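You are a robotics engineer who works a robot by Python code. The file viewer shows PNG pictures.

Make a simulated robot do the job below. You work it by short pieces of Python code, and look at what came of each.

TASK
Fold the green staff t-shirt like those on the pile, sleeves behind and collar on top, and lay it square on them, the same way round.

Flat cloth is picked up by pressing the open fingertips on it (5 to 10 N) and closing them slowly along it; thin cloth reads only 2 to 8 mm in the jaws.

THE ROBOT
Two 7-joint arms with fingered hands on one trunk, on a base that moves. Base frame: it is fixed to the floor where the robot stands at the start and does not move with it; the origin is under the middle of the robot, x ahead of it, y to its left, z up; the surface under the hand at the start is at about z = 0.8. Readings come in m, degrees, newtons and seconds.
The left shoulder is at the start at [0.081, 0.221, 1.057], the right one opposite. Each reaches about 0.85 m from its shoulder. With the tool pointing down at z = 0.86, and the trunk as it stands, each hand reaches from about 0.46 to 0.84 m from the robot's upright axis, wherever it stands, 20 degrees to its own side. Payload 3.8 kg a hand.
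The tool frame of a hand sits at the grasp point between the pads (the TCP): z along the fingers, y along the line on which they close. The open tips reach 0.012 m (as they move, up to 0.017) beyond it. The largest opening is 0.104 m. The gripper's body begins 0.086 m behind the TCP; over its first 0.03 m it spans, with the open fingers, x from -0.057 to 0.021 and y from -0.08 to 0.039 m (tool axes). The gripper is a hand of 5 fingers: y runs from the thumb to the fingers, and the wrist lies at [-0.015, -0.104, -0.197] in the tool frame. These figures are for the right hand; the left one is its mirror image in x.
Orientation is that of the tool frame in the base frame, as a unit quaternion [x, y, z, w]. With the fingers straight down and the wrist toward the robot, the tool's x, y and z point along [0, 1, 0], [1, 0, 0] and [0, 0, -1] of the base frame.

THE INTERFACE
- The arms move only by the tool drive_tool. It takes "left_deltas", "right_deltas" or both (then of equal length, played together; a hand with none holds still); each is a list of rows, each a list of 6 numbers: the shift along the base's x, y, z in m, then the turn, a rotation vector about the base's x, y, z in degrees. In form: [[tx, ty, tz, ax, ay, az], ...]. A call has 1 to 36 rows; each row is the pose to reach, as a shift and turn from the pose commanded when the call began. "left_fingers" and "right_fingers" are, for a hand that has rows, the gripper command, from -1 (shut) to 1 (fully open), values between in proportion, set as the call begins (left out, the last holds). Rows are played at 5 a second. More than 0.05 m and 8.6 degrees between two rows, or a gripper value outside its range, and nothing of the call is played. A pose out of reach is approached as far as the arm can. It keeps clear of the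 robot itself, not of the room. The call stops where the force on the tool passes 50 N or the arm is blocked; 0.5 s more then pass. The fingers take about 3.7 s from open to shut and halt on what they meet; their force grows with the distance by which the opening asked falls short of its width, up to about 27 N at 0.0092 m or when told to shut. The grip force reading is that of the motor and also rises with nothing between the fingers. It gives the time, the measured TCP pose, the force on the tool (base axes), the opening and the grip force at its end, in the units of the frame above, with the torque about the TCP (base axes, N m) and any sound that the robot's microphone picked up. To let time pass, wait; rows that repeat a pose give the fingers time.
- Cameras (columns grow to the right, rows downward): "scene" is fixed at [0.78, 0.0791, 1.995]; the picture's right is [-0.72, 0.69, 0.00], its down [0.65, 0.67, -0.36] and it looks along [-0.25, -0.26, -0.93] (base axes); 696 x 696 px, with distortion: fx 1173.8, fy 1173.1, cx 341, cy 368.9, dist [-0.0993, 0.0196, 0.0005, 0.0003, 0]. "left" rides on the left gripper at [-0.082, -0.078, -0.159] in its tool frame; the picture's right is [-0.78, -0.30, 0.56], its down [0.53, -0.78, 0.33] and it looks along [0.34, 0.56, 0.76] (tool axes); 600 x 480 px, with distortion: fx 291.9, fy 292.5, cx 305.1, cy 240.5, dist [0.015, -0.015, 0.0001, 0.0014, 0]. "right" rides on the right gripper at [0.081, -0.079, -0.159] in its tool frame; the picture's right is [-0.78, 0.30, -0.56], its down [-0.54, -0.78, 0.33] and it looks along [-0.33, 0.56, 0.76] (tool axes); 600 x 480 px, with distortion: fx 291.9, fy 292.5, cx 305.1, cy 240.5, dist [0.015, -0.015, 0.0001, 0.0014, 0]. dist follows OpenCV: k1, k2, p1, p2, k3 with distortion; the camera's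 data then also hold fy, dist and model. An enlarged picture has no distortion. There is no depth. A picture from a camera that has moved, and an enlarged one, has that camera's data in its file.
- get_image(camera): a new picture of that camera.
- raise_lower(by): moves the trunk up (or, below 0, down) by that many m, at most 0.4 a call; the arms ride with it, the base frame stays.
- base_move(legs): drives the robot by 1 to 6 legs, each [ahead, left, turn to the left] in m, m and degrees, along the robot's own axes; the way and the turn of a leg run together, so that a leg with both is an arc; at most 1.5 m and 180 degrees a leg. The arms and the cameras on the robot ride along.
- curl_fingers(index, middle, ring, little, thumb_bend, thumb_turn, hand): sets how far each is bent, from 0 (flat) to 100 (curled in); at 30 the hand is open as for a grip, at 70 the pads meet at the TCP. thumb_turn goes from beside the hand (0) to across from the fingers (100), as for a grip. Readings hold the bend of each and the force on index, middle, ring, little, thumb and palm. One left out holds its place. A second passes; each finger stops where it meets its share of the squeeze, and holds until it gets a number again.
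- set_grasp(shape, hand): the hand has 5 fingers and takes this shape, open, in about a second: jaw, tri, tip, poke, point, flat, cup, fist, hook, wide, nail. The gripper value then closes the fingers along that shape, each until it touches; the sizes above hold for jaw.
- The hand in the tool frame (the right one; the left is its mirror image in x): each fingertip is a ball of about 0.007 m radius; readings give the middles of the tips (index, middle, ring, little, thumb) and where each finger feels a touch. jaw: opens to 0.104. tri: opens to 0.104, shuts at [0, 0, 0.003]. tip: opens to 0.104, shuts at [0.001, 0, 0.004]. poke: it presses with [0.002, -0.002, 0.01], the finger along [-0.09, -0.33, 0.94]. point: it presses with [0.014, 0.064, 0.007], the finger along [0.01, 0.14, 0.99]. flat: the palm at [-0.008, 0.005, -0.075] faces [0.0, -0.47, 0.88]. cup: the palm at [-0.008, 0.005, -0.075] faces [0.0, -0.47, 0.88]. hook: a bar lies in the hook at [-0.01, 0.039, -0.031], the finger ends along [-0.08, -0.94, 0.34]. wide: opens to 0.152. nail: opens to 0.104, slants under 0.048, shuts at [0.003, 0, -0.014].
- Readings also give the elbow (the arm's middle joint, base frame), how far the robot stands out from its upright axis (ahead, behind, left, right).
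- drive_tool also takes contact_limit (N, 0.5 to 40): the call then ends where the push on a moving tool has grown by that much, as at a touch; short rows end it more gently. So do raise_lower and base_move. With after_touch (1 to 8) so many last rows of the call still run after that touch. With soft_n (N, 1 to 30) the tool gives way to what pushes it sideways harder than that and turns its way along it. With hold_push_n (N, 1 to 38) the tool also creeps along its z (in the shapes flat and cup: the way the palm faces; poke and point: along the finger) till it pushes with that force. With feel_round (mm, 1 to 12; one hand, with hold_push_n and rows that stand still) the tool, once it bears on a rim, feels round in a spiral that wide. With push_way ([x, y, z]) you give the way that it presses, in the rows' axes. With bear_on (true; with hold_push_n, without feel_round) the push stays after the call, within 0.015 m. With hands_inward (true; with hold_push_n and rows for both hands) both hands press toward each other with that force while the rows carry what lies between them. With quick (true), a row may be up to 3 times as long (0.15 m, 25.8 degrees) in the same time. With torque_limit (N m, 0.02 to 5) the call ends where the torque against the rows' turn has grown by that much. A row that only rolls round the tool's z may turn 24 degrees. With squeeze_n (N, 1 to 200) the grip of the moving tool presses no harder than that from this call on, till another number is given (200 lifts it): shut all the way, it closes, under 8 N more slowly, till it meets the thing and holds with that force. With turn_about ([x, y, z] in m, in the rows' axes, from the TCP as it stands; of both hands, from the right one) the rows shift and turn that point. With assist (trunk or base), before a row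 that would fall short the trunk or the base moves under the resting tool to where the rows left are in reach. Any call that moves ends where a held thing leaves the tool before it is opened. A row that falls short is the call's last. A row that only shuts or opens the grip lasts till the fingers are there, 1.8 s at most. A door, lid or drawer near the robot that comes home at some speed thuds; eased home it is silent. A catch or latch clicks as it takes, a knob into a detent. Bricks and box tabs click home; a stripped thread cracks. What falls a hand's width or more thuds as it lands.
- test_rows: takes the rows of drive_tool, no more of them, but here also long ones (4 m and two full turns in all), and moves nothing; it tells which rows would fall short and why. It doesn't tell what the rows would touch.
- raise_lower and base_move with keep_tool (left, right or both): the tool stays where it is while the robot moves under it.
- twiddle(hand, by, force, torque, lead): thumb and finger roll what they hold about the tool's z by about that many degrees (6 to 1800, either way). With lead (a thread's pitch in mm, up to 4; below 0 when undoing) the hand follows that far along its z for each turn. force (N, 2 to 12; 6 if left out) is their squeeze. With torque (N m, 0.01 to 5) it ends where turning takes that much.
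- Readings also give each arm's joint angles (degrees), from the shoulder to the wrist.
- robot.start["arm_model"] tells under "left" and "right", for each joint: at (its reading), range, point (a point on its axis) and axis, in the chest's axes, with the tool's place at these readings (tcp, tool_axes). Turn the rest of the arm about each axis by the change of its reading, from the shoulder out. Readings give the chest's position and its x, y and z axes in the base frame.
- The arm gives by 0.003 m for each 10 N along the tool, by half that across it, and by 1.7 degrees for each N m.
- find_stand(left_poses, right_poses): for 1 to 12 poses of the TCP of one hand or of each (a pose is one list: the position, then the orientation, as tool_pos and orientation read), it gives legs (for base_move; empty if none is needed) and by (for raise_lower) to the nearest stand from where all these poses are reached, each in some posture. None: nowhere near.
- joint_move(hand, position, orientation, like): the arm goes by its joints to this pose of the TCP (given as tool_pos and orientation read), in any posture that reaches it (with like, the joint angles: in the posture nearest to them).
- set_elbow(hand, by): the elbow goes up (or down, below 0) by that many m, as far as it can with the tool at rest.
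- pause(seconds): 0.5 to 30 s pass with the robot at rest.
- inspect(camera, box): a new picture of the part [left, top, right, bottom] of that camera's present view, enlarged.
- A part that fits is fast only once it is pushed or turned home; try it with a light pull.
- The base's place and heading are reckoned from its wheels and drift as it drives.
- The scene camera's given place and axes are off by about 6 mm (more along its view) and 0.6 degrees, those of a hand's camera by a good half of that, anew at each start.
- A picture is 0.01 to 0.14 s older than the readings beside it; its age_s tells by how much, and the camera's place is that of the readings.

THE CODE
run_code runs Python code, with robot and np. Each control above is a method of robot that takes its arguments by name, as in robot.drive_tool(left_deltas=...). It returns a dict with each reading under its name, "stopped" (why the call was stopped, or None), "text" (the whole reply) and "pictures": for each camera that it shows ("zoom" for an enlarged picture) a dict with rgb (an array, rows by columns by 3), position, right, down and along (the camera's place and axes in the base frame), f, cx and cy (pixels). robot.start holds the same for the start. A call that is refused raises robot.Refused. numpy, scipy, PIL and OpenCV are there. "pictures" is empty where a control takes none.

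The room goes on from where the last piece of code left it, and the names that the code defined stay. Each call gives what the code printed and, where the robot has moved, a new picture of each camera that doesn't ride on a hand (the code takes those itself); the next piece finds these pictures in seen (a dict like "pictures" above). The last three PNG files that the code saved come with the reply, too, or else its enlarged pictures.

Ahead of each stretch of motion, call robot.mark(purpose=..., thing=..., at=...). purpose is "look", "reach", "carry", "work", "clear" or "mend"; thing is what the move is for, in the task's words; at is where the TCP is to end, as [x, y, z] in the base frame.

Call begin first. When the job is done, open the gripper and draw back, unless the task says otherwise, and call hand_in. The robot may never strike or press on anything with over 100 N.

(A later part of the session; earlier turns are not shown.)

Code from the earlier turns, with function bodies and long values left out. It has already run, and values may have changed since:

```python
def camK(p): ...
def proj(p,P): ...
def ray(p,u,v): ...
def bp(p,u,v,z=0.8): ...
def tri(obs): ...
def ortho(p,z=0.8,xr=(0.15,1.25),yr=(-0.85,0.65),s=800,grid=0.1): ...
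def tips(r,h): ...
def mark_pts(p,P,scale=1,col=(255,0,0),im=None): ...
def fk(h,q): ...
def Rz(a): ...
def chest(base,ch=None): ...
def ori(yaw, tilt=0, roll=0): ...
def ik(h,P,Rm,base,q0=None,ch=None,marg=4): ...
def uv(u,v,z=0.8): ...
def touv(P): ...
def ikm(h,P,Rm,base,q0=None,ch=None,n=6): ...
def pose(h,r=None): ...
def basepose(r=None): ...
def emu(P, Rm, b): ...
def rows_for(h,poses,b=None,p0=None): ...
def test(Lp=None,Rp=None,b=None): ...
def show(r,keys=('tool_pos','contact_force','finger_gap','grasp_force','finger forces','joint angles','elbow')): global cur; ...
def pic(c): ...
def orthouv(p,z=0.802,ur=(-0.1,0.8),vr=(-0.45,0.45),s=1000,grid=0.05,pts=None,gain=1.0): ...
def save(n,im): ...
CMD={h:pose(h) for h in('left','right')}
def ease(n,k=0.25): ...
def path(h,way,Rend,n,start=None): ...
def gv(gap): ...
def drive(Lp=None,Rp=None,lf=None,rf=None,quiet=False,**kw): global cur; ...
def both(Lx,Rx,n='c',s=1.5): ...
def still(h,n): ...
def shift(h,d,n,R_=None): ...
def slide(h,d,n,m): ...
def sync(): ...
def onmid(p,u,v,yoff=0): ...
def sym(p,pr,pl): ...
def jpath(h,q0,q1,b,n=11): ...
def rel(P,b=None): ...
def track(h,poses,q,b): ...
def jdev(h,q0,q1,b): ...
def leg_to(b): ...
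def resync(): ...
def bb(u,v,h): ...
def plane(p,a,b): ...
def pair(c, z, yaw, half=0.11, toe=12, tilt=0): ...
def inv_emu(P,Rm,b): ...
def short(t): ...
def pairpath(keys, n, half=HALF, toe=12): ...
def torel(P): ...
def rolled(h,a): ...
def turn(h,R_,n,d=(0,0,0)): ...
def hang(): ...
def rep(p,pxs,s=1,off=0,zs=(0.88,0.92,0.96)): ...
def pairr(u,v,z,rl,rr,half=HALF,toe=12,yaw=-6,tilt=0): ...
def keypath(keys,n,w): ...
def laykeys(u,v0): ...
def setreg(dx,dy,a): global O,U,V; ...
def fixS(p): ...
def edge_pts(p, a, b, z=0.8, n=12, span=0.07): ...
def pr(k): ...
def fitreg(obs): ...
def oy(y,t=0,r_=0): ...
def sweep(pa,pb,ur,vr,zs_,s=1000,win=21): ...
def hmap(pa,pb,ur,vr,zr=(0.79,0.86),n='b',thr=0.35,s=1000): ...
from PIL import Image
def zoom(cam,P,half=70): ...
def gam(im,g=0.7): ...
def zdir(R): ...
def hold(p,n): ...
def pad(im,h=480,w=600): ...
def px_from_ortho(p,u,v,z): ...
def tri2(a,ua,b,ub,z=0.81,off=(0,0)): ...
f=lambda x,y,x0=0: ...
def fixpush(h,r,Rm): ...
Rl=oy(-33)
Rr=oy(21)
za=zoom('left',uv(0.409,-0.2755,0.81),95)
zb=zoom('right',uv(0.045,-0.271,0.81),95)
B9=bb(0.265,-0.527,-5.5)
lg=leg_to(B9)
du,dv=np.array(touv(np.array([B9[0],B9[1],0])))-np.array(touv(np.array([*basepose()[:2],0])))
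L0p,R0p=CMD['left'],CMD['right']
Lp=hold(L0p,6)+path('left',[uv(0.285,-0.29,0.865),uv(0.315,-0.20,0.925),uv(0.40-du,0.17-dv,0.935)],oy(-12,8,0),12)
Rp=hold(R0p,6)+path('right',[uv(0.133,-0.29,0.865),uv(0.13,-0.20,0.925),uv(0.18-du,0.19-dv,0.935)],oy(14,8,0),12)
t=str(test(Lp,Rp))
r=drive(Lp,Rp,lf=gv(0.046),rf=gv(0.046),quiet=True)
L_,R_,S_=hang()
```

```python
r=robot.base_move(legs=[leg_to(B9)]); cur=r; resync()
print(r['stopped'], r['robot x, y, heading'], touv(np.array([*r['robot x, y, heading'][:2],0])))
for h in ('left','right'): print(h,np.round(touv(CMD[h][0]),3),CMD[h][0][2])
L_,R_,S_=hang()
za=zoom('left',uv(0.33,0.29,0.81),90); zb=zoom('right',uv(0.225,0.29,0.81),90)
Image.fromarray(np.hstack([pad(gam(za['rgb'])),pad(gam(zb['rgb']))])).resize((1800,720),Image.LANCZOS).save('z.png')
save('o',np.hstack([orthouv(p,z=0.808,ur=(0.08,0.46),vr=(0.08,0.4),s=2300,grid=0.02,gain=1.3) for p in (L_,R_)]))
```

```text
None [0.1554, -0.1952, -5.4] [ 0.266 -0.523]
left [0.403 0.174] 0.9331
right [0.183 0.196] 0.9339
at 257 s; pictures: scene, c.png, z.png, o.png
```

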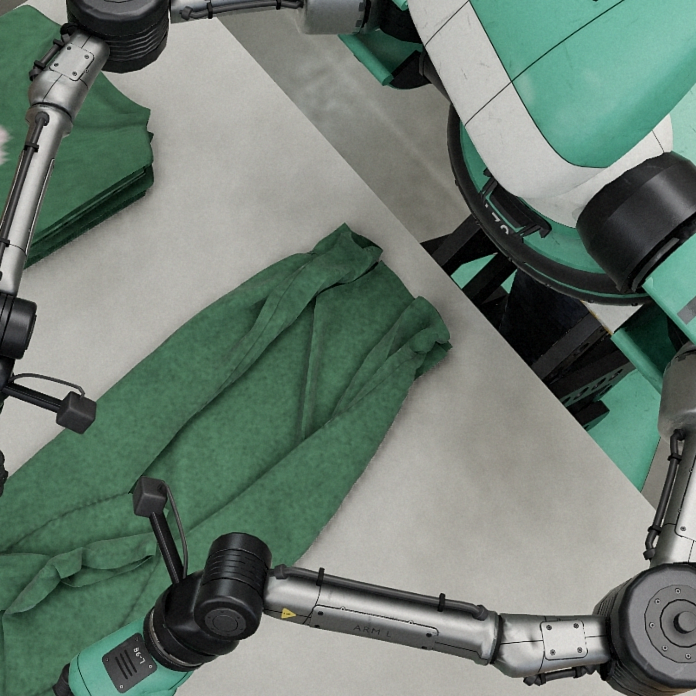

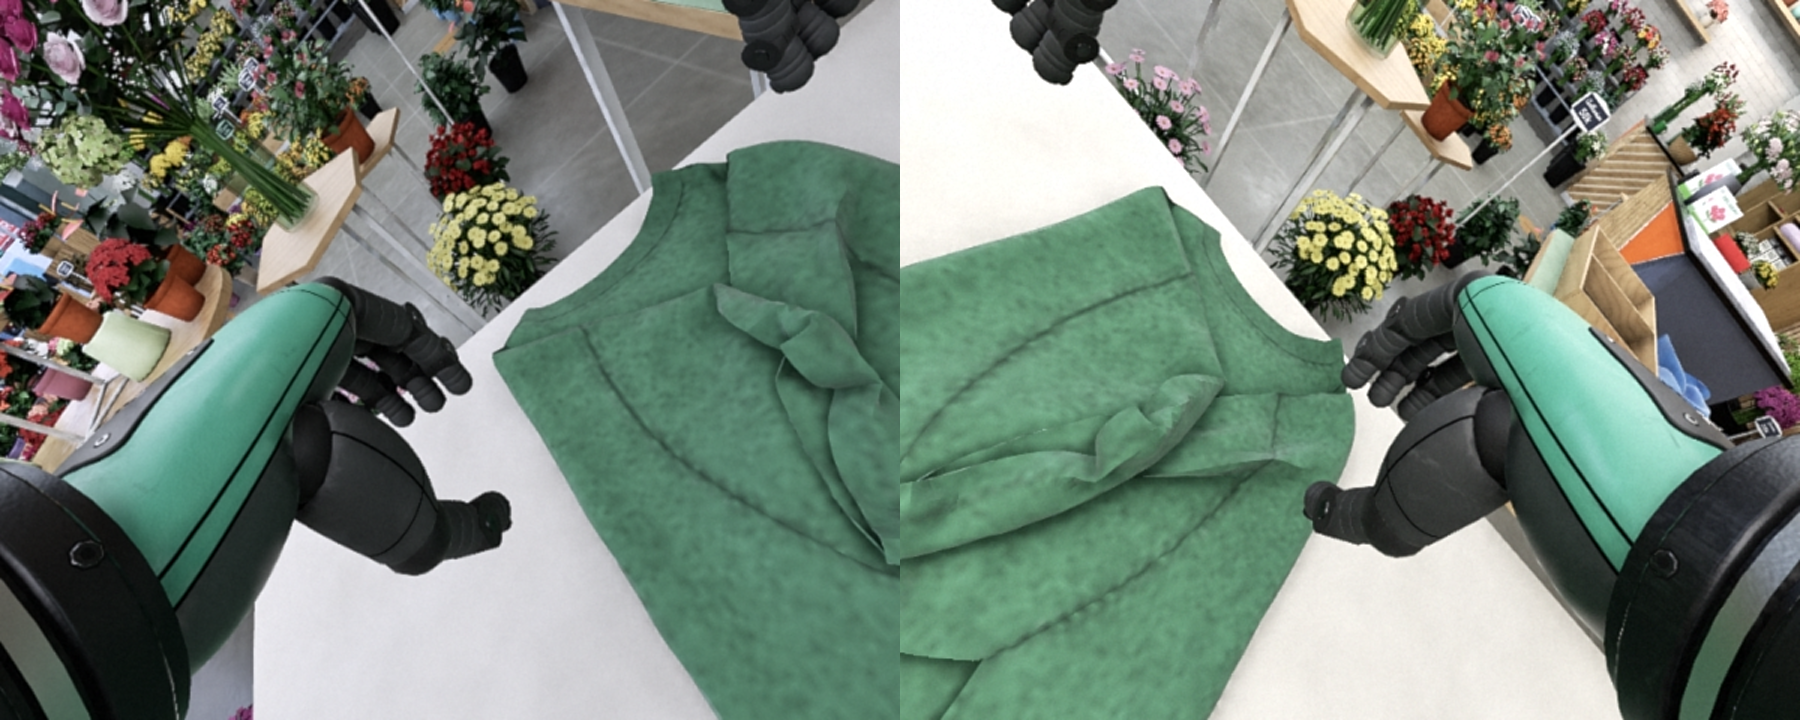

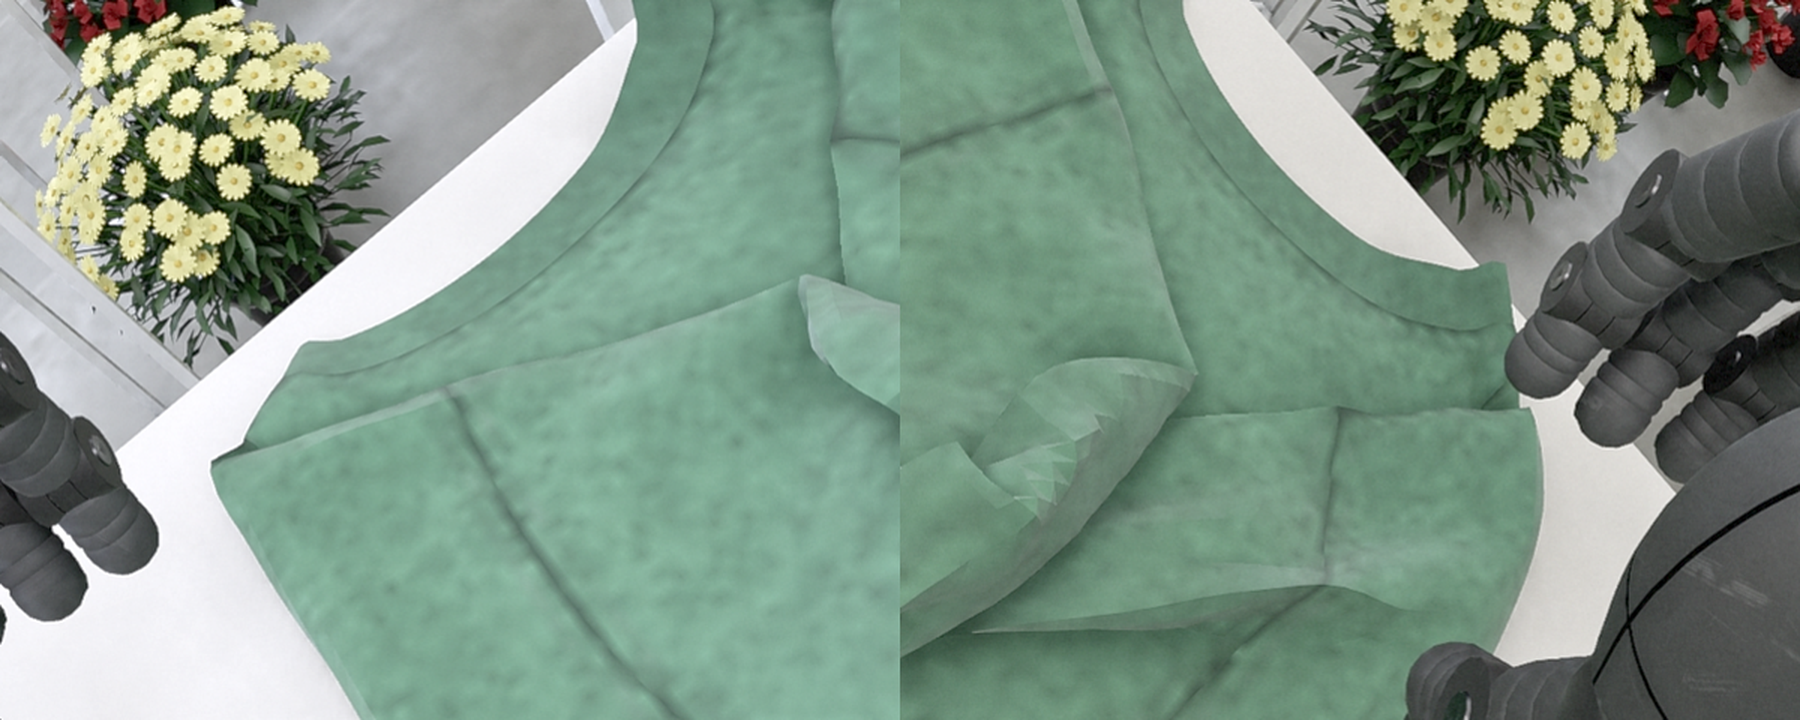

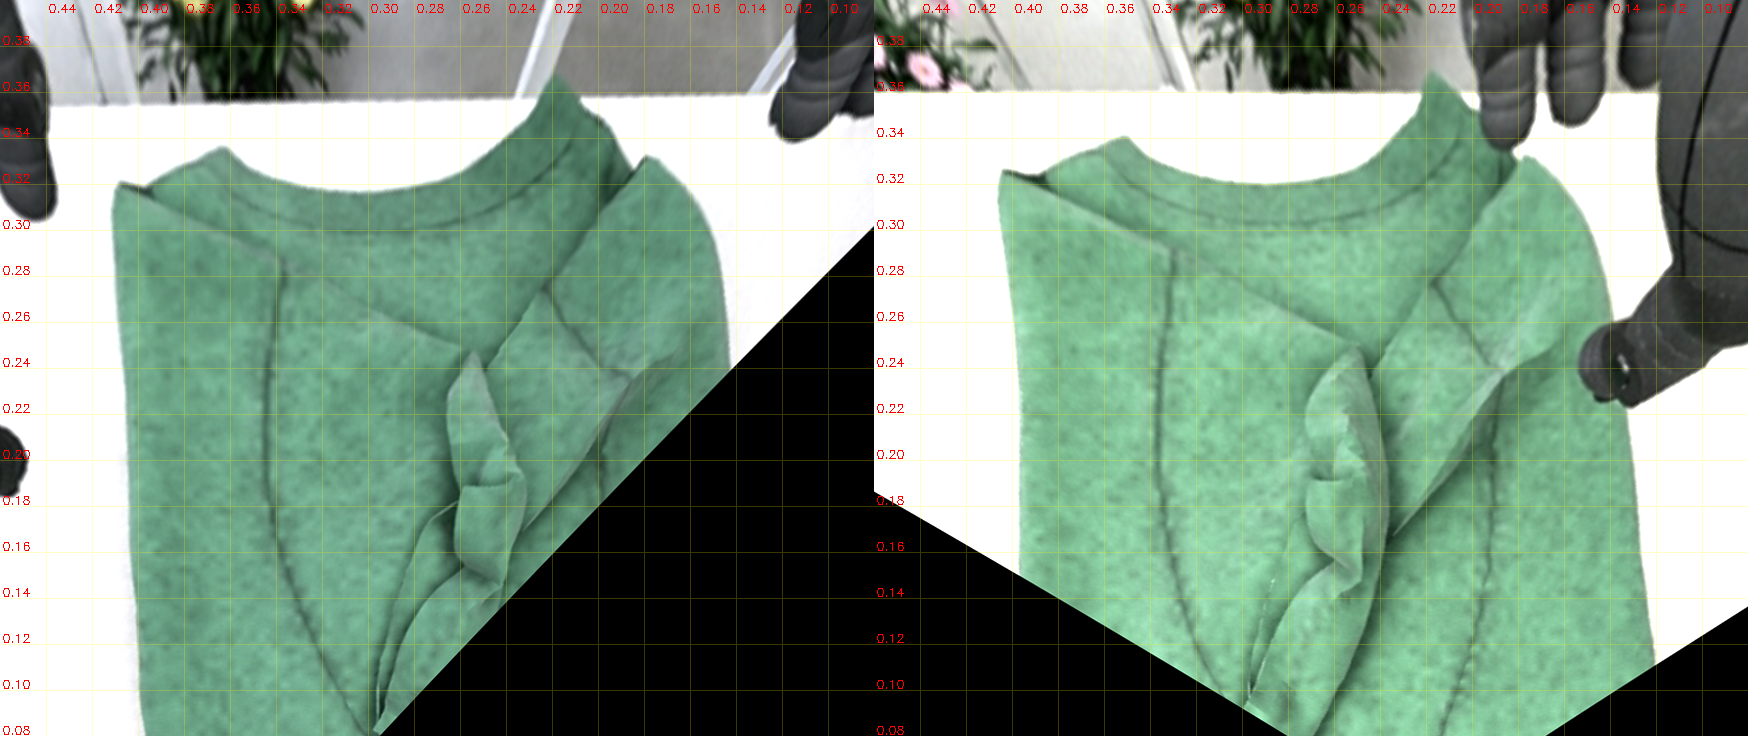

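```python
print(r['trunk travel left (down, up)'], r['chest position'], r['chest axes'], r['stands out'])
for tl in (0,4,8):
  for yl,yr in [(-10,10),(0,0)]:
    Lq=path('left',[uv(0.377,0.306,0.815)],oy(yl,tl),1); Rq=path('right',[uv(0.183,0.312,0.815)],oy(yr,tl),1)
    print(tl,yl,yr,str(test(Lq,Rq))[:520])
```

```text
[-0.147, 0.309] [0.1989, -0.2, 1.0686] [[0.9646, -0.09, -0.2477], [0.0928, 0.9957, -0.0001], [0.2467, -0.0229, 0.9688]] [0.78, 0.36, 0.46, 0.41]
0 -10 10 left hand would fall short: row 1 (row 1: the arm is stretched; short by 0.028 m and 1.0 degrees; the last pose is in reach with the trunk moved by -0.1 m; with assist the robot looks for a place from which the rows are in reach)
right hand would fall short: row 1 (row 1: the arm is stretched; short by 0.05 m and 2.0 degrees; the last pose is in reach with the trunk moved by -0.1 m; with assist the robot looks for a place from which the rows are in reach)
0 0 0 left hand would fall short: row 1 (row 1: the arm is stretched; short by 0.028 m and 2.0 degrees; the last pose is in reach with the trunk moved by -0.1 m; with assist the robot looks for a place from which the rows are in reach)
right hand would fall short: row 1 (row 1: the arm is stretched; short by 0.046 m and 4.0 degrees; the last pose is in reach with the trunk moved by -0.1 m; with assist the robot looks for a place from which the rows are in reach)
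4 -10 10 left hand would fall short: row 1 (row 1: the arm is stretched; short by 0.015 m and 0.0 degrees; the last pose is in reach with the trunk moved by -0.05 m; with assist the robot looks for a place from which the rows are in reach)
right hand would fall short: row 1 (row 1: the arm is stretched; short by 0.038 m and 1.0 degrees; the last pose is in reach with the trunk moved by -0.1 m; with assist the robot looks for a place from which the rows are in reach)
4 0 0 left hand would fall short: row 1 (row 1: the arm is stretched; short by 0.016 m and 1.0 degrees; the last pose is in reach with the trunk moved by -0.05 m; with assist the robot looks for a place from which the rows are in reach)
right hand would fall short: row 1 (row 1: the arm is stretched; short by 0.034 m and 3.0 degrees; the last pose is in reach with the trunk moved by -0.1 m; with assist the robot looks for a place from which the rows are in reach)
8 -10 10 right hand would fall short: row 1 (row 1: the arm is stretched; short by 0.025 m and 1.0 degrees; the last pose is in reach with the trunk moved by -0.05 m; with assist the robot looks for a place from which the rows are in reach)
8 0 0 left hand would fall short: row 1 (row 1: the arm is stretched; short by 0.003 m and 0.0 degrees; the last pose is in reach with the trunk moved by -0.1 m; with assist the robot looks for a place from which the rows are in reach)
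right hand would fall short: row 1 (row 1: the arm is stretched; short by 0.02 m and 2.0 degrees; the last pose is in reach with the trunk moved by -0.05 m; with assist the robot looks for a place from which the rows are in reach)
at 257 s; pictures: scene
```

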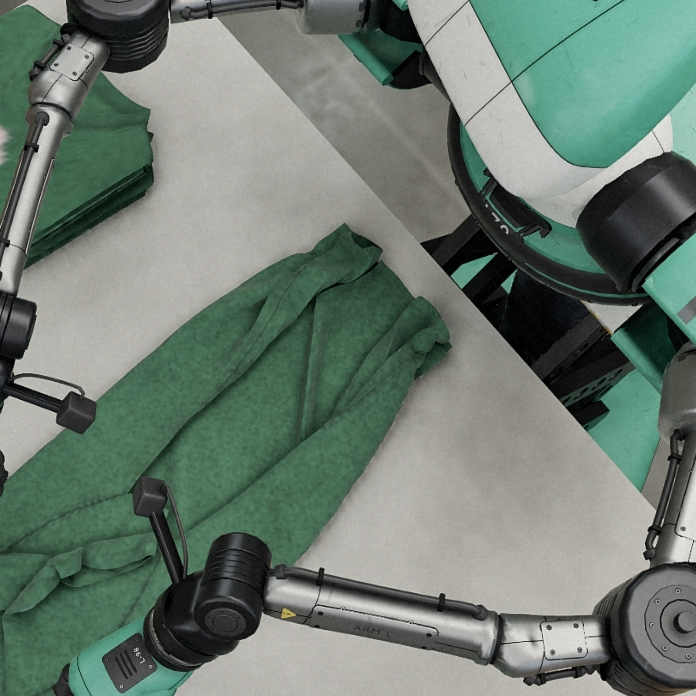

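```python
TH=np.array([0,-0.0355,0.003])
def tcp_from_thumb(T,Rm): return (T-Rm@TH,Rm)
yl,yr=-13,10
TL0,TR0=uv(0.378,0.272,0.83),uv(0.178,0.275,0.832)
for tl in (14,18):
    a=tcp_from_thumb(TL0-[0,0,0.018],oy(yl,tl)); b=tcp_from_thumb(TR0-[0,0,0.018],oy(yr,tl))
    print(tl,np.round(touv(a[0]),3),np.round(touv(b[0]),3),str(test([a],[b]))[:300])
for d_ in (0.05,0.056,0.062):
    a=tcp_from_thumb(uv(0.372,0.272-d_,0.811),oy(yl,0)); b=tcp_from_thumb(uv(0.172,0.275-d_,0.811),oy(yr,0))
    print(d_,np.round(touv(a[0]),3),np.round(touv(b[0]),3),str(test([a],[b]))[:300])
```

```text
14 [0.374 0.305] [0.187 0.307] every row is in reach
18 [0.374 0.305] [0.187 0.307] every row is in reach
0.05 [0.368 0.257] [0.182 0.259] every row is in reach
0.056 [0.368 0.251] [0.182 0.253] every row is in reach
0.062 [0.368 0.245] [0.182 0.247] every row is in reach
at 257 s; pictures: scene
```

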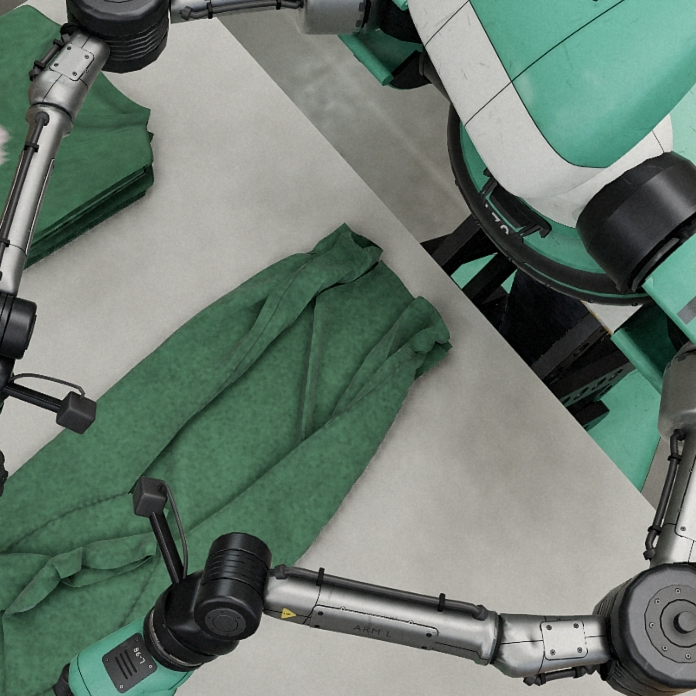

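```python
from scipy.spatial.transform import Rotation as _Rot
a=tcp_from_thumb(uv(0.378,0.272,0.826),oy(yl,14)); b=tcp_from_thumb(uv(0.178,0.275,0.828),oy(yr,14))
Lp=path('left',[uv(0.38,0.28,0.885),a[0]],a[1],9); Rp=path('right',[uv(0.186,0.285,0.885),b[0]],b[1],9)
t=str(test(Lp,Rp)); print(t); assert t.startswith('every')
robot.mark(purpose='mend',thing='shoulders of the green staff t-shirt',at=[float(x) for x in uv(0.368,0.255,0.815)])
r=drive(Lp,Rp,lf=gv(0.055),rf=gv(0.055),quiet=True)
r=drive(still('left',7),still('right',7),hold_push_n=4,push_way=[0,0,-1])
print(r['left_fingertips'][4],r['right_fingertips'][4])
za=zoom('left',uv(0.374,0.305,0.81),100); zb=zoom('right',uv(0.187,0.307,0.81),100)
Image.fromarray(np.hstack([pad(gam(za['rgb'])),pad(gam(zb['rgb']))])).resize((1800,720),Image.LANCZOS).save('z.png')
print(CMD['left'][0],CMD['right'][0])
```

```text
every row is in reach
  NOTE ["left joints allow a turn about the tool's z of: [10.0, -30.0]", "right joints allow a turn about the tool's z of: [0.0, 0.0]"]
t 262.1 stopped None base [0.1555, -0.1952, -5.4] chest [0.1983, -0.1999, 1.0686]
left {'tool_pos': [0.989, -0.1587, 0.8263], 'contact_force': [-0.2, 0.1, 0.1], 'finger_gap': 0.0542, 'grasp_force': 0.0, 'finger forces': [0.1, 0.1, 0.0, 0.0, 0.0, 0.0], 'joint angles': [95.8, 12.5, -83.7, 37.3, 58.5, -38.8, 29.7], 'elbow': [0.5479, 0.0242, 1.0189]}
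   uv [0.375 0.305]
right {'tool_pos': [0.9745, -0.3451, 0.8299], 'contact_force': [0.1, -0.3, 3.4], 'finger_gap': 0.0536, 'grasp_force': 0.1, 'finger forces': [0.0, 0.0, 0.0, 0.0, 0.1, 0.0], 'joint angles': [98.4, 4.2, -90.2, 24.1, 83.2, -33.4, 6.7], 'elbow': [0.5081, -0.443, 1.0291]}
   uv [0.188 0.306]
  NOTE ["left joints allow a turn about the tool's z of: [10.0, -30.0]", "right joints allow a turn about the tool's z of: [0.0, 0.0]"]
[0.0006, -0.0359, 0.0033] [0.0001, -0.0346, 0.0027]
[ 0.989  -0.1587  0.8263] [ 0.9745 -0.3451  0.8299]
at 262 s; pictures: scene, z.png
```

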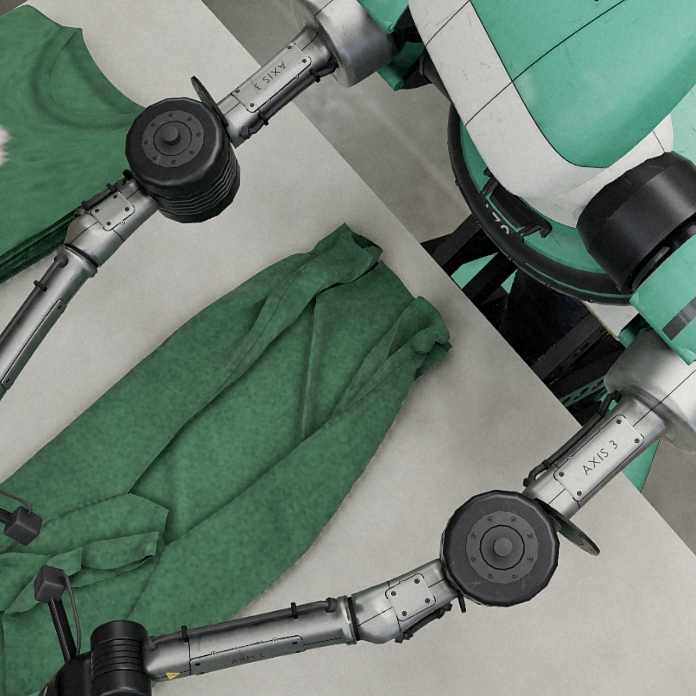

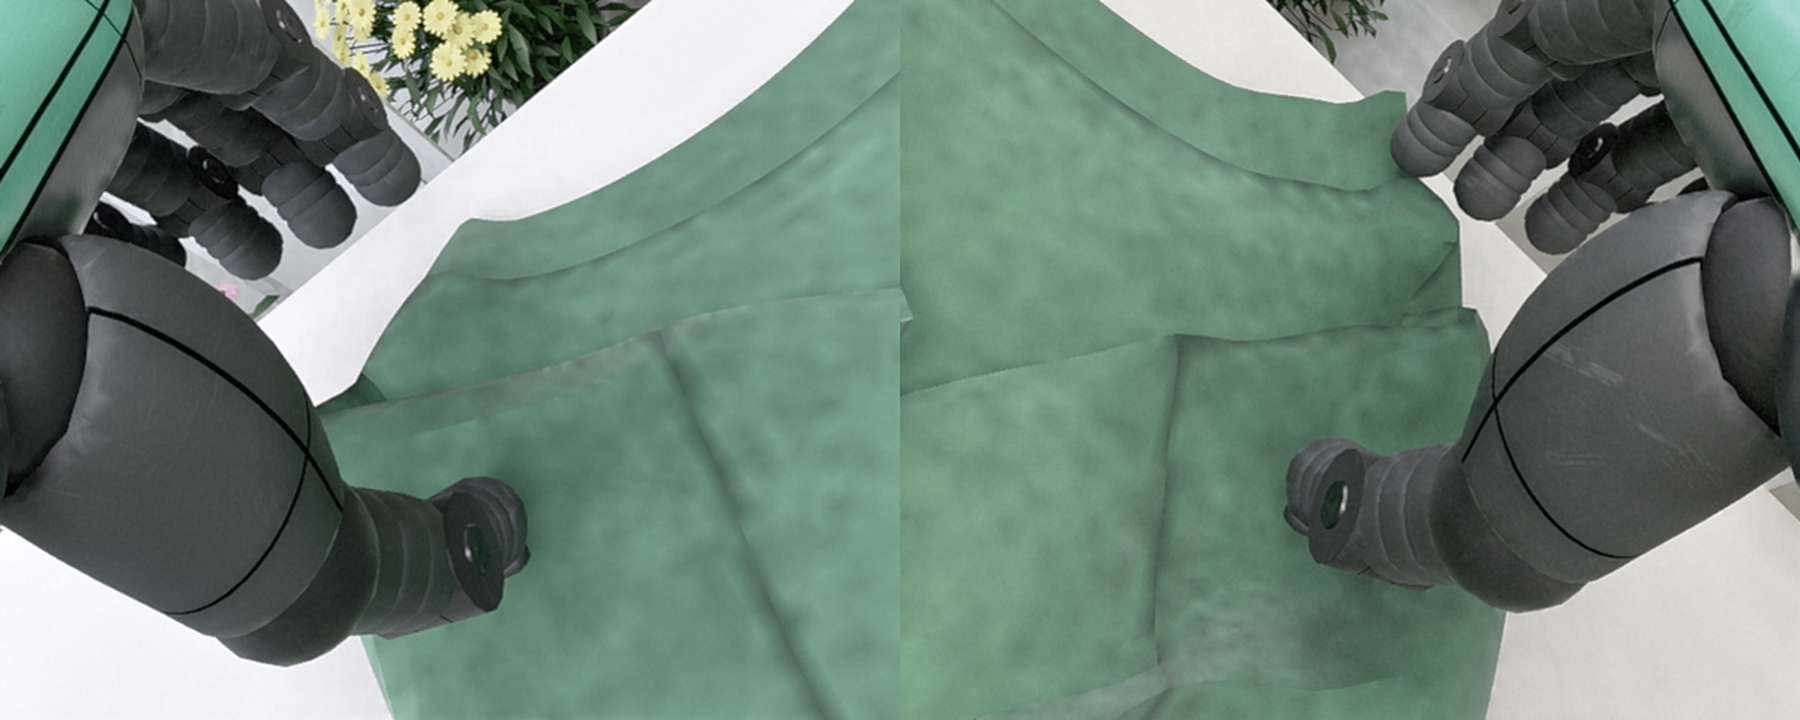

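```python
def thumb_rows(h,yaw,t0,t1,d,n0,n,n1):
    R0=oy(yaw,t0); T0=np.array(cur[h+'_tool_pos'])+R0@TH-[0,0,0.001]
    CMD[h]=(T0-R0@TH,R0)
    out=[]
    for k in [0]*n0+list(range(1,n+1))+[n]*n1:
        s=k/n; Rm=oy(yaw,t0+(t1-t0)*s); out.append(tcp_from_thumb(T0+d*s,Rm))
    return out
dvec=uv(-0.006,-0.053,0)-uv(0,0,0)
Lp=thumb_rows('left',yl,14,0,dvec,5,11,2); Rp=thumb_rows('right',yr,14,0,dvec,5,11,2)
r=drive(Lp,Rp,hold_push_n=4,push_way=[0,0,-1])
Rl,Rr=oy(yl),oy(yr); fixpush('left',r,Rl); fixpush('right',r,Rr)
L_,R_,S_=hang()
za=zoom('left',np.array(r['left_tool_pos']),100); zb=zoom('right',np.array(r['right_tool_pos']),100)
Image.fromarray(np.hstack([pad(gam(za['rgb'])),pad(gam(zb['rgb']))])).resize((1800,720),Image.LANCZOS).save('z.png')
```

```text
t 266.3 stopped None base [0.1555, -0.1952, -5.4] chest [0.1983, -0.2001, 1.0685]
left {'tool_pos': [0.9374, -0.1608, 0.8137], 'contact_force': [0.1, -0.2, 2.2], 'finger_gap': 0.0548, 'grasp_force': 0.1, 'finger forces': [0.0, 0.1, 0.0, 0.0, 0.0, 0.0], 'joint angles': [96.5, 13.4, -81.4, 41.5, 64.9, -54.9, 25.8], 'elbow': [0.549, 0.0289, 1.024]}
   uv [0.368 0.253]
right {'tool_pos': [0.9231, -0.3465, 0.8196], 'contact_force': [0.5, 0.1, 1.7], 'finger_gap': 0.0554, 'grasp_force': 0.2, 'finger forces': [0.0, 0.0, 0.0, 0.0, 0.0, 0.0], 'joint angles': [100.7, 8.5, -91.3, 33.7, 82.7, -49.8, 11.7], 'elbow': [0.506, -0.465, 1.04]}
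   uv [0.182 0.255]
  NOTE ["left joints allow a turn about the tool's z of: [20.0, -40.0]", "right joints allow a turn about the tool's z of: [40.0, -10.0]"]
at 267 s; pictures: scene, c.png, z.png
```

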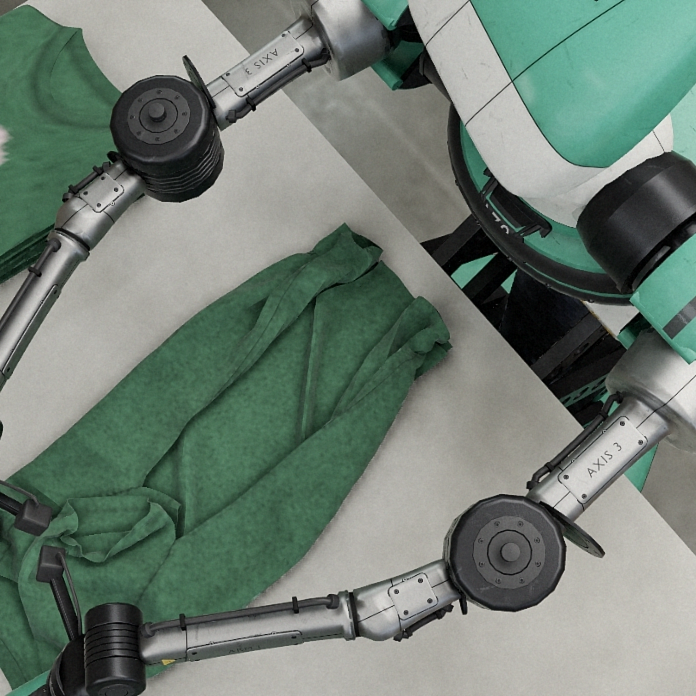

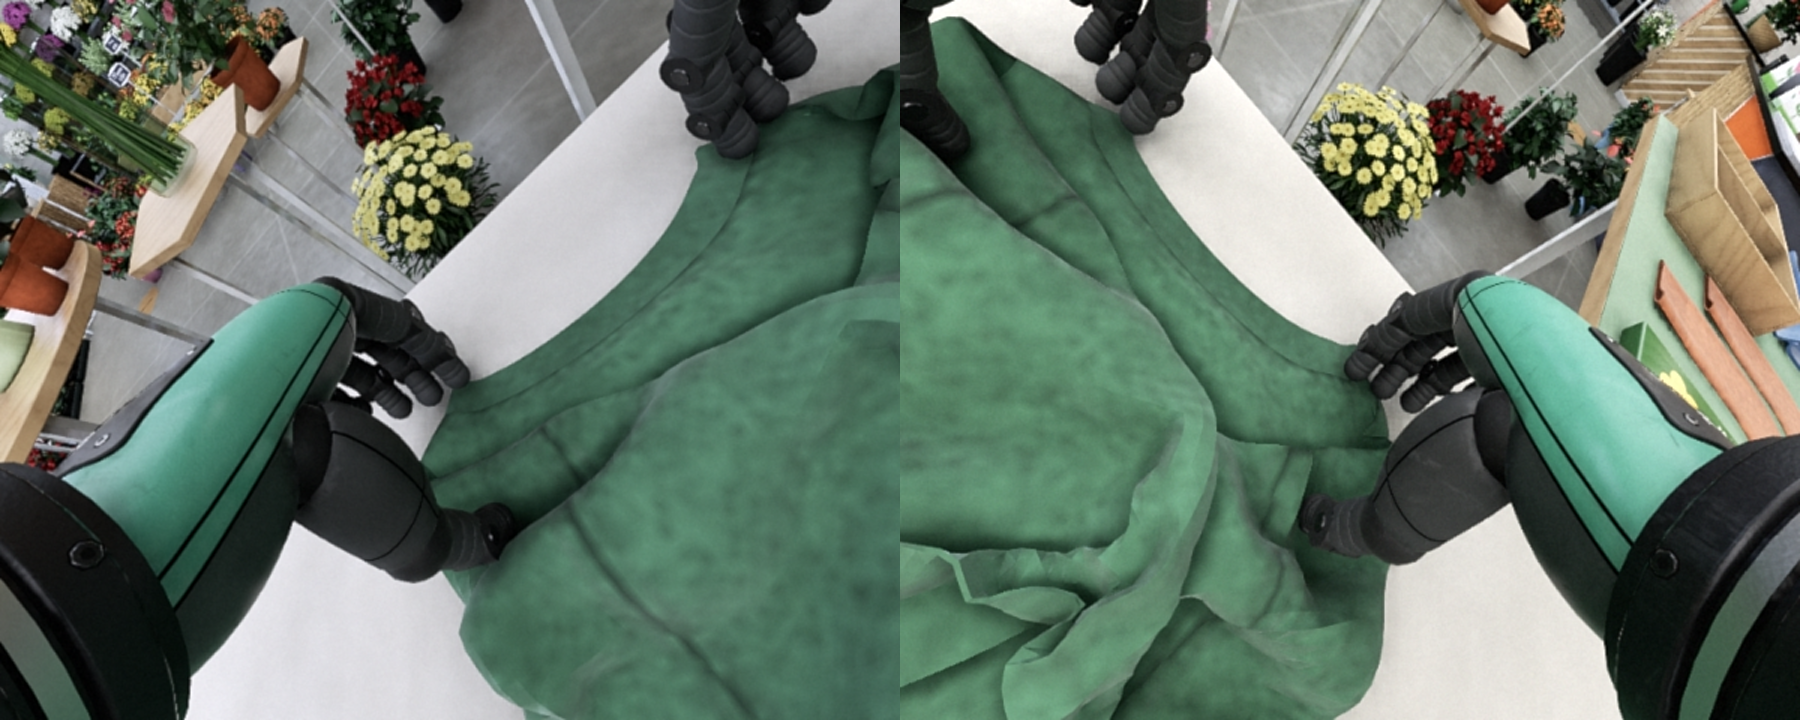

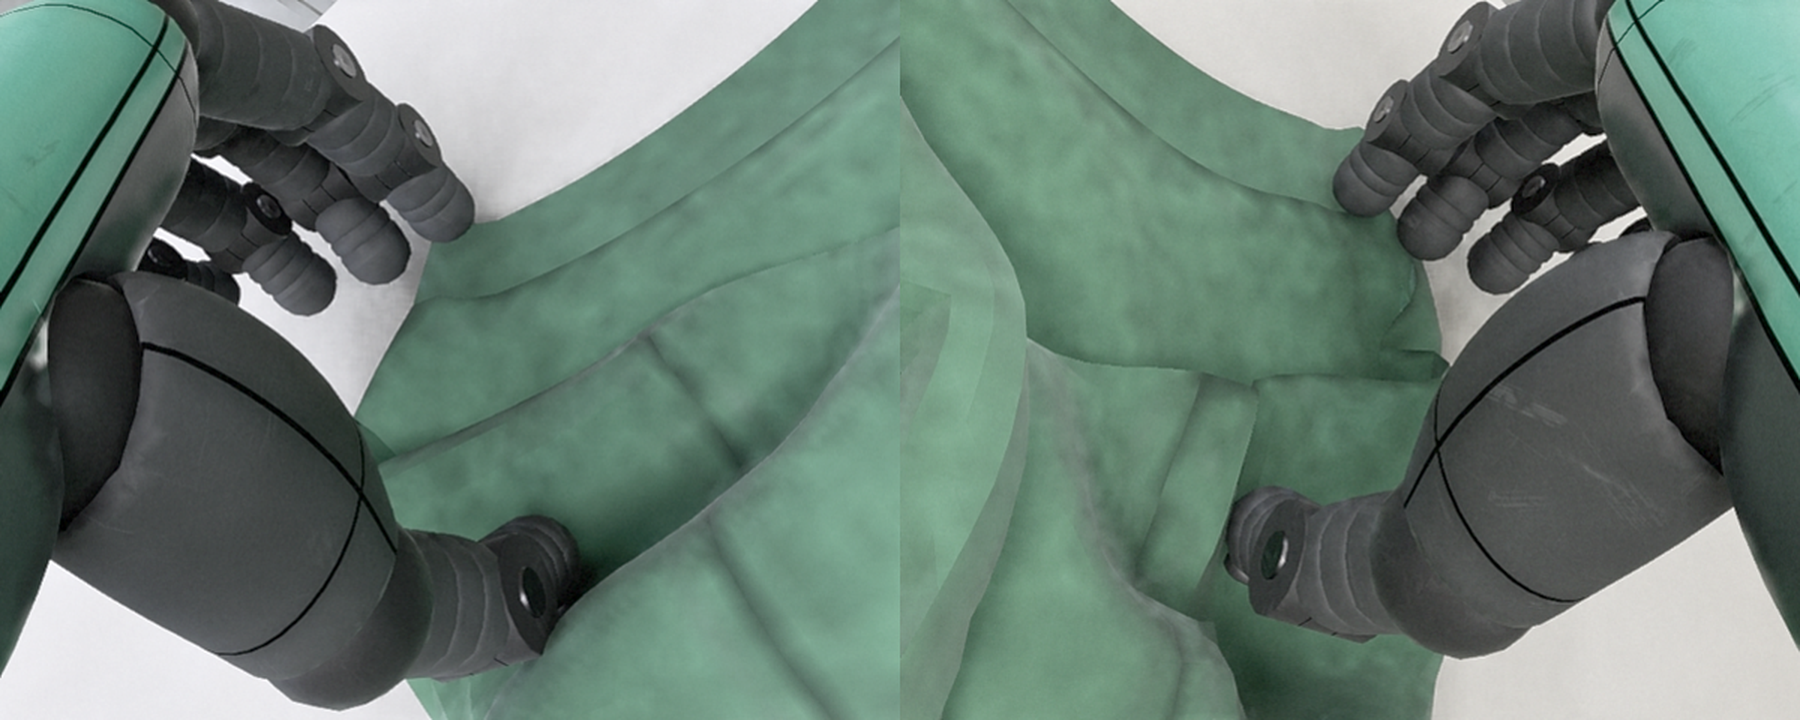

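```python
Lp=thumb_rows('left',yl,0,-1,uv(0,-0.008,0)-uv(0,0,0),0,5,2); Rp=thumb_rows('right',yr,0,-4.5,uv(-0.001,-0.017,0)-uv(0,0,0),0,5,2)
t=str(test(Lp,Rp)); print(t); assert t.startswith('every')
r=drive(Lp,Rp,hold_push_n=7,push_way=[0,0,-1])
Rl,Rr=oy(yl,-1),oy(yr,-4.5); fixpush('left',r,Rl); fixpush('right',r,Rr)
za=zoom('left',np.array(r['left_tool_pos']),100); zb=zoom('right',np.array(r['right_tool_pos']),100)
Image.fromarray(np.hstack([pad(gam(za['rgb'])),pad(gam(zb['rgb']))])).resize((1800,720),Image.LANCZOS).save('z.png')
print(tips(r,'left'),tips(r,'right'))
```

```text
every row is in reach
t 268.4 stopped None base [0.1555, -0.1952, -5.4] chest [0.1973, -0.1997, 1.0687]
left {'tool_pos': [0.9294, -0.1603, 0.8127], 'contact_force': [1.9, -0.5, 7.0], 'finger_gap': 0.0565, 'grasp_force': 0.0, 'finger forces': [0.0, 0.0, 0.1, 0.0, 0.1, 0.0], 'joint angles': [96.2, 14.8, -81.3, 44.1, 64.8, -56.1, 26.9], 'elbow': [0.5481, 0.0357, 1.0231]}
   uv [0.368 0.245]
right {'tool_pos': [0.9075, -0.3458, 0.8203], 'contact_force': [1.7, 0.4, 7.2], 'finger_gap': 0.046, 'grasp_force': 2.4, 'finger forces': [0.0, 0.0, 0.1, 0.0, 0.1, 0.0], 'joint angles': [101.3, 9.8, -91.4, 36.6, 82.7, -53.7, 13.3], 'elbow': [0.5061, -0.471, 1.0431]}
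   uv [0.181 0.24 ]
  NOTE ["left joints allow a turn about the tool's z of: [30.0, -40.0]", "right joints allow a turn about the tool's z of: [40.0, -10.0]"]
[[ 0.96088523 -0.17339721  0.80901984]
 [ 0.96543371 -0.1563754   0.80813715]
 [ 0.96952891 -0.14046769  0.81156413]
 [ 0.97493323 -0.12695571  0.8236633 ]
 [ 0.89429982 -0.15340677  0.80995033]] [[ 0.94036165 -0.33411186  0.81382009]
 [ 0.94021395 -0.35063639  0.81484871]
 [ 0.94139058 -0.3676291   0.81770408]
 [ 0.94633956 -0.38211145  0.82993107]
 [ 0.88208208 -0.34992589  0.81876162]]
at 269 s; pictures: scene, z.png
```

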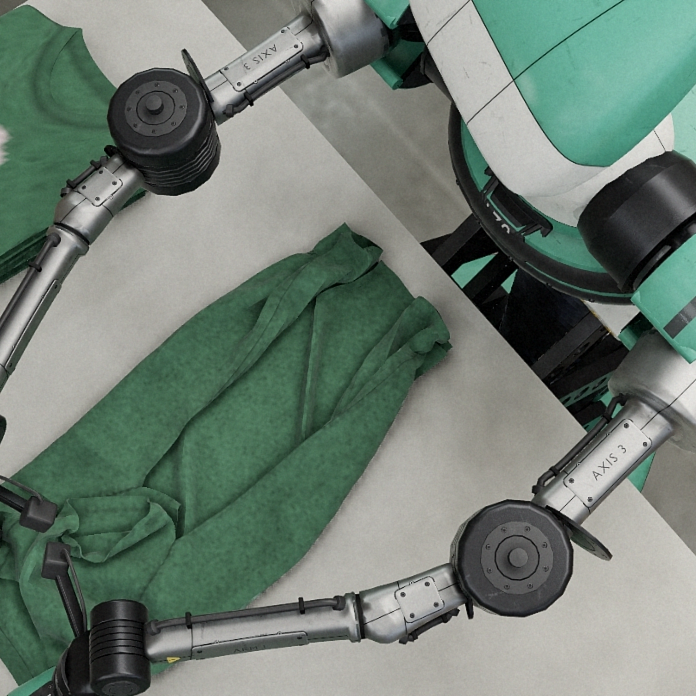

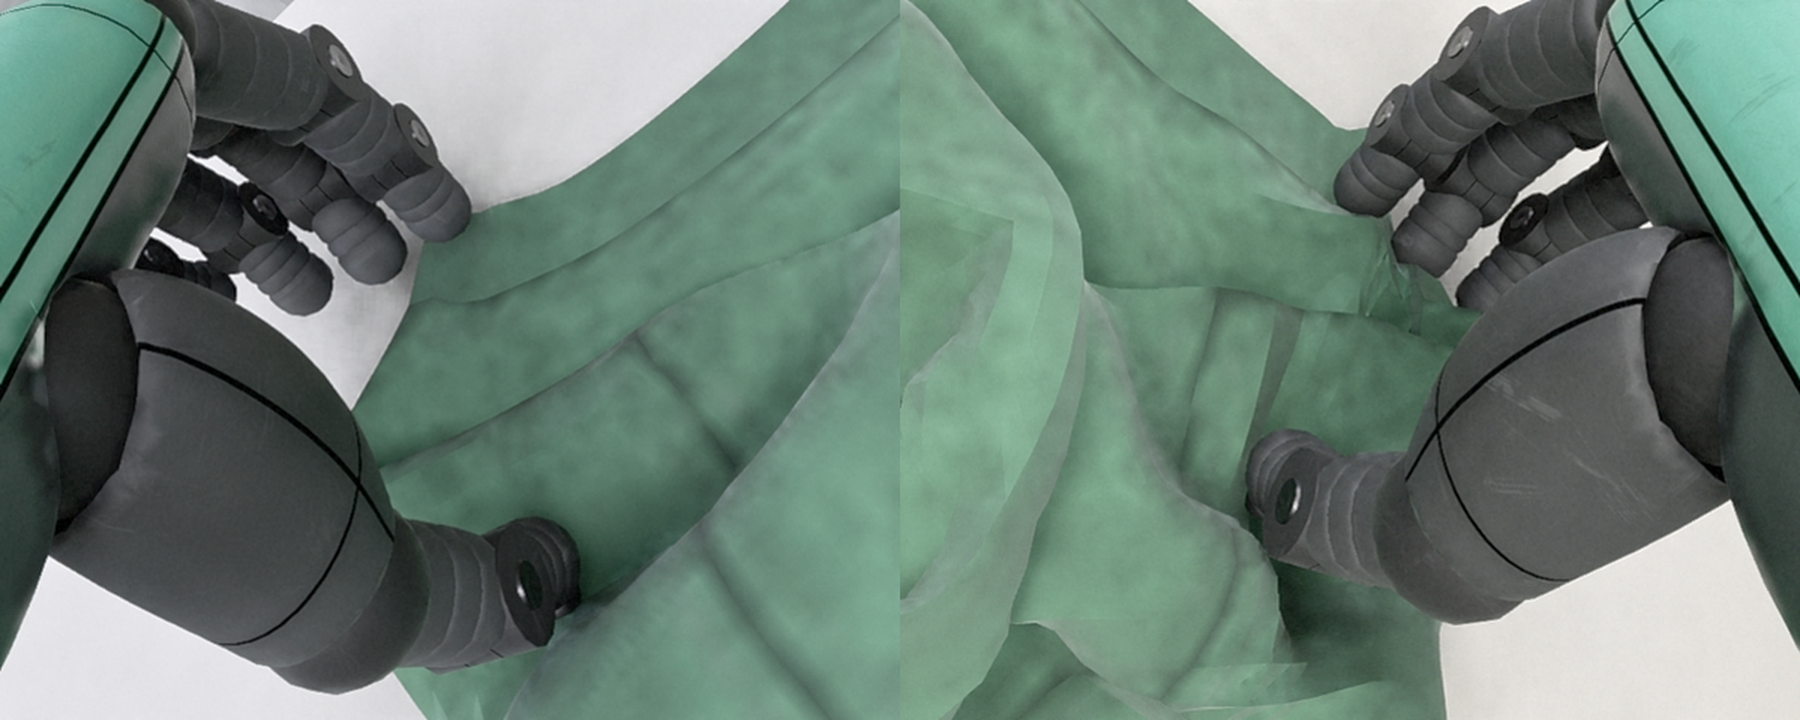

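```python
def hz(v): v=np.array(v,float); v[2]=0; return v/np.linalg.norm(v)
r=drive(slide('left',-0.016*hz(Rl[:,1]),9,3),slide('right',-0.010*hz(Rr[:,1]),9,3),lf=-1,rf=-1,hold_push_n=7,push_way=[0,0,-1]); fixpush('left',r,Rl); fixpush('right',r,Rr)
GL,GR=np.array(touv(CMD['left'][0])),np.array(touv(CMD['right'][0])); print(GL,GR)
Lp=path('left',[uv(GL[0],GL[1]+0.002,0.86),uv(GL[0]-0.002,GL[1]-0.012,0.915)],oy(yl,4),7); Rp=path('right',[uv(GR[0],GR[1]+0.002,0.863),uv(GR[0]-0.002,GR[1]-0.012,0.915)],oy(yr,4),7)
t=str(test(Lp,Rp)); print(t); assert t.startswith('every')
robot.mark(purpose='work',thing='green staff t-shirt',at=[float(x) for x in uv(0.30,-0.29,0.83)])
r=drive(Lp,Rp)
L_,R_,S_=hang()
```

```text
t 271.7 stopped None base [0.1555, -0.1952, -5.4] chest [0.1971, -0.1994, 1.0687]
left {'tool_pos': [0.9135, -0.1576, 0.8135], 'contact_force': [0.0, -0.4, 6.6], 'finger_gap': 0.0, 'grasp_force': 27.3, 'finger forces': [0.1, 0.0, 0.0, 0.0, 0.0, 0.0], 'joint angles': [95.7, 19.7, -81.9, 53.7, 62.4, -57.6, 32.0], 'elbow': [0.5451, 0.061, 1.0201]}
   uv [0.369 0.229]
right {'tool_pos': [0.897, -0.3462, 0.8184], 'contact_force': [1.7, 1.8, 7.7], 'finger_gap': 0.0124, 'grasp_force': 26.7, 'finger forces': [0.0, 0.0, 0.0, 0.1, 0.0, 0.1], 'joint angles': [101.4, 13.2, -92.0, 43.0, 81.3, -54.2, 16.7], 'elbow': [0.502, -0.488, 1.0431]}
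   uv [0.18  0.229]
  NOTE ["left joints allow a turn about the tool's z of: [40.0, -50.0]", "right joints allow a turn about the tool's z of: [50.0, -20.0]"]
[0.369 0.229] [0.18  0.229]
every row is in reach
t 273.7 stopped None base [0.1555, -0.1952, -5.4] chest [0.1984, -0.2001, 1.0697]
left {'tool_pos': [0.9015, -0.1583, 0.9117], 'contact_force': [0.1, -0.4, -0.1], 'finger_gap': 0.0, 'grasp_force': 26.7, 'finger forces': [0.0, 0.1, 0.1, 0.0, 0.1, 0.1], 'joint angles': [102.6, 25.8, -79.6, 66.6, 61.1, -64.7, 37.4], 'elbow': [0.5409, 0.0921, 1.0579]}
   uv [0.367 0.217]
right {'tool_pos': [0.8848, -0.3489, 0.9122], 'contact_force': [0.0, 0.7, -0.1], 'finger_gap': 0.0097, 'grasp_force': 27.0, 'finger forces': [0.0, 0.1, 0.1, 0.0, 0.0, 0.0], 'joint angles': [109.5, 24.6, -91.5, 63.6, 76.3, -55.3, 27.7], 'elbow': [0.4829, -0.5441, 1.0851]}
   uv [0.176 0.217]
  NOTE ["left joints allow a turn about the tool's z of: [60.0, -70.0]", "right joints allow a turn about the tool's z of: [70.0, -50.0]"]
at 274 s; pictures: scene, c.png
```

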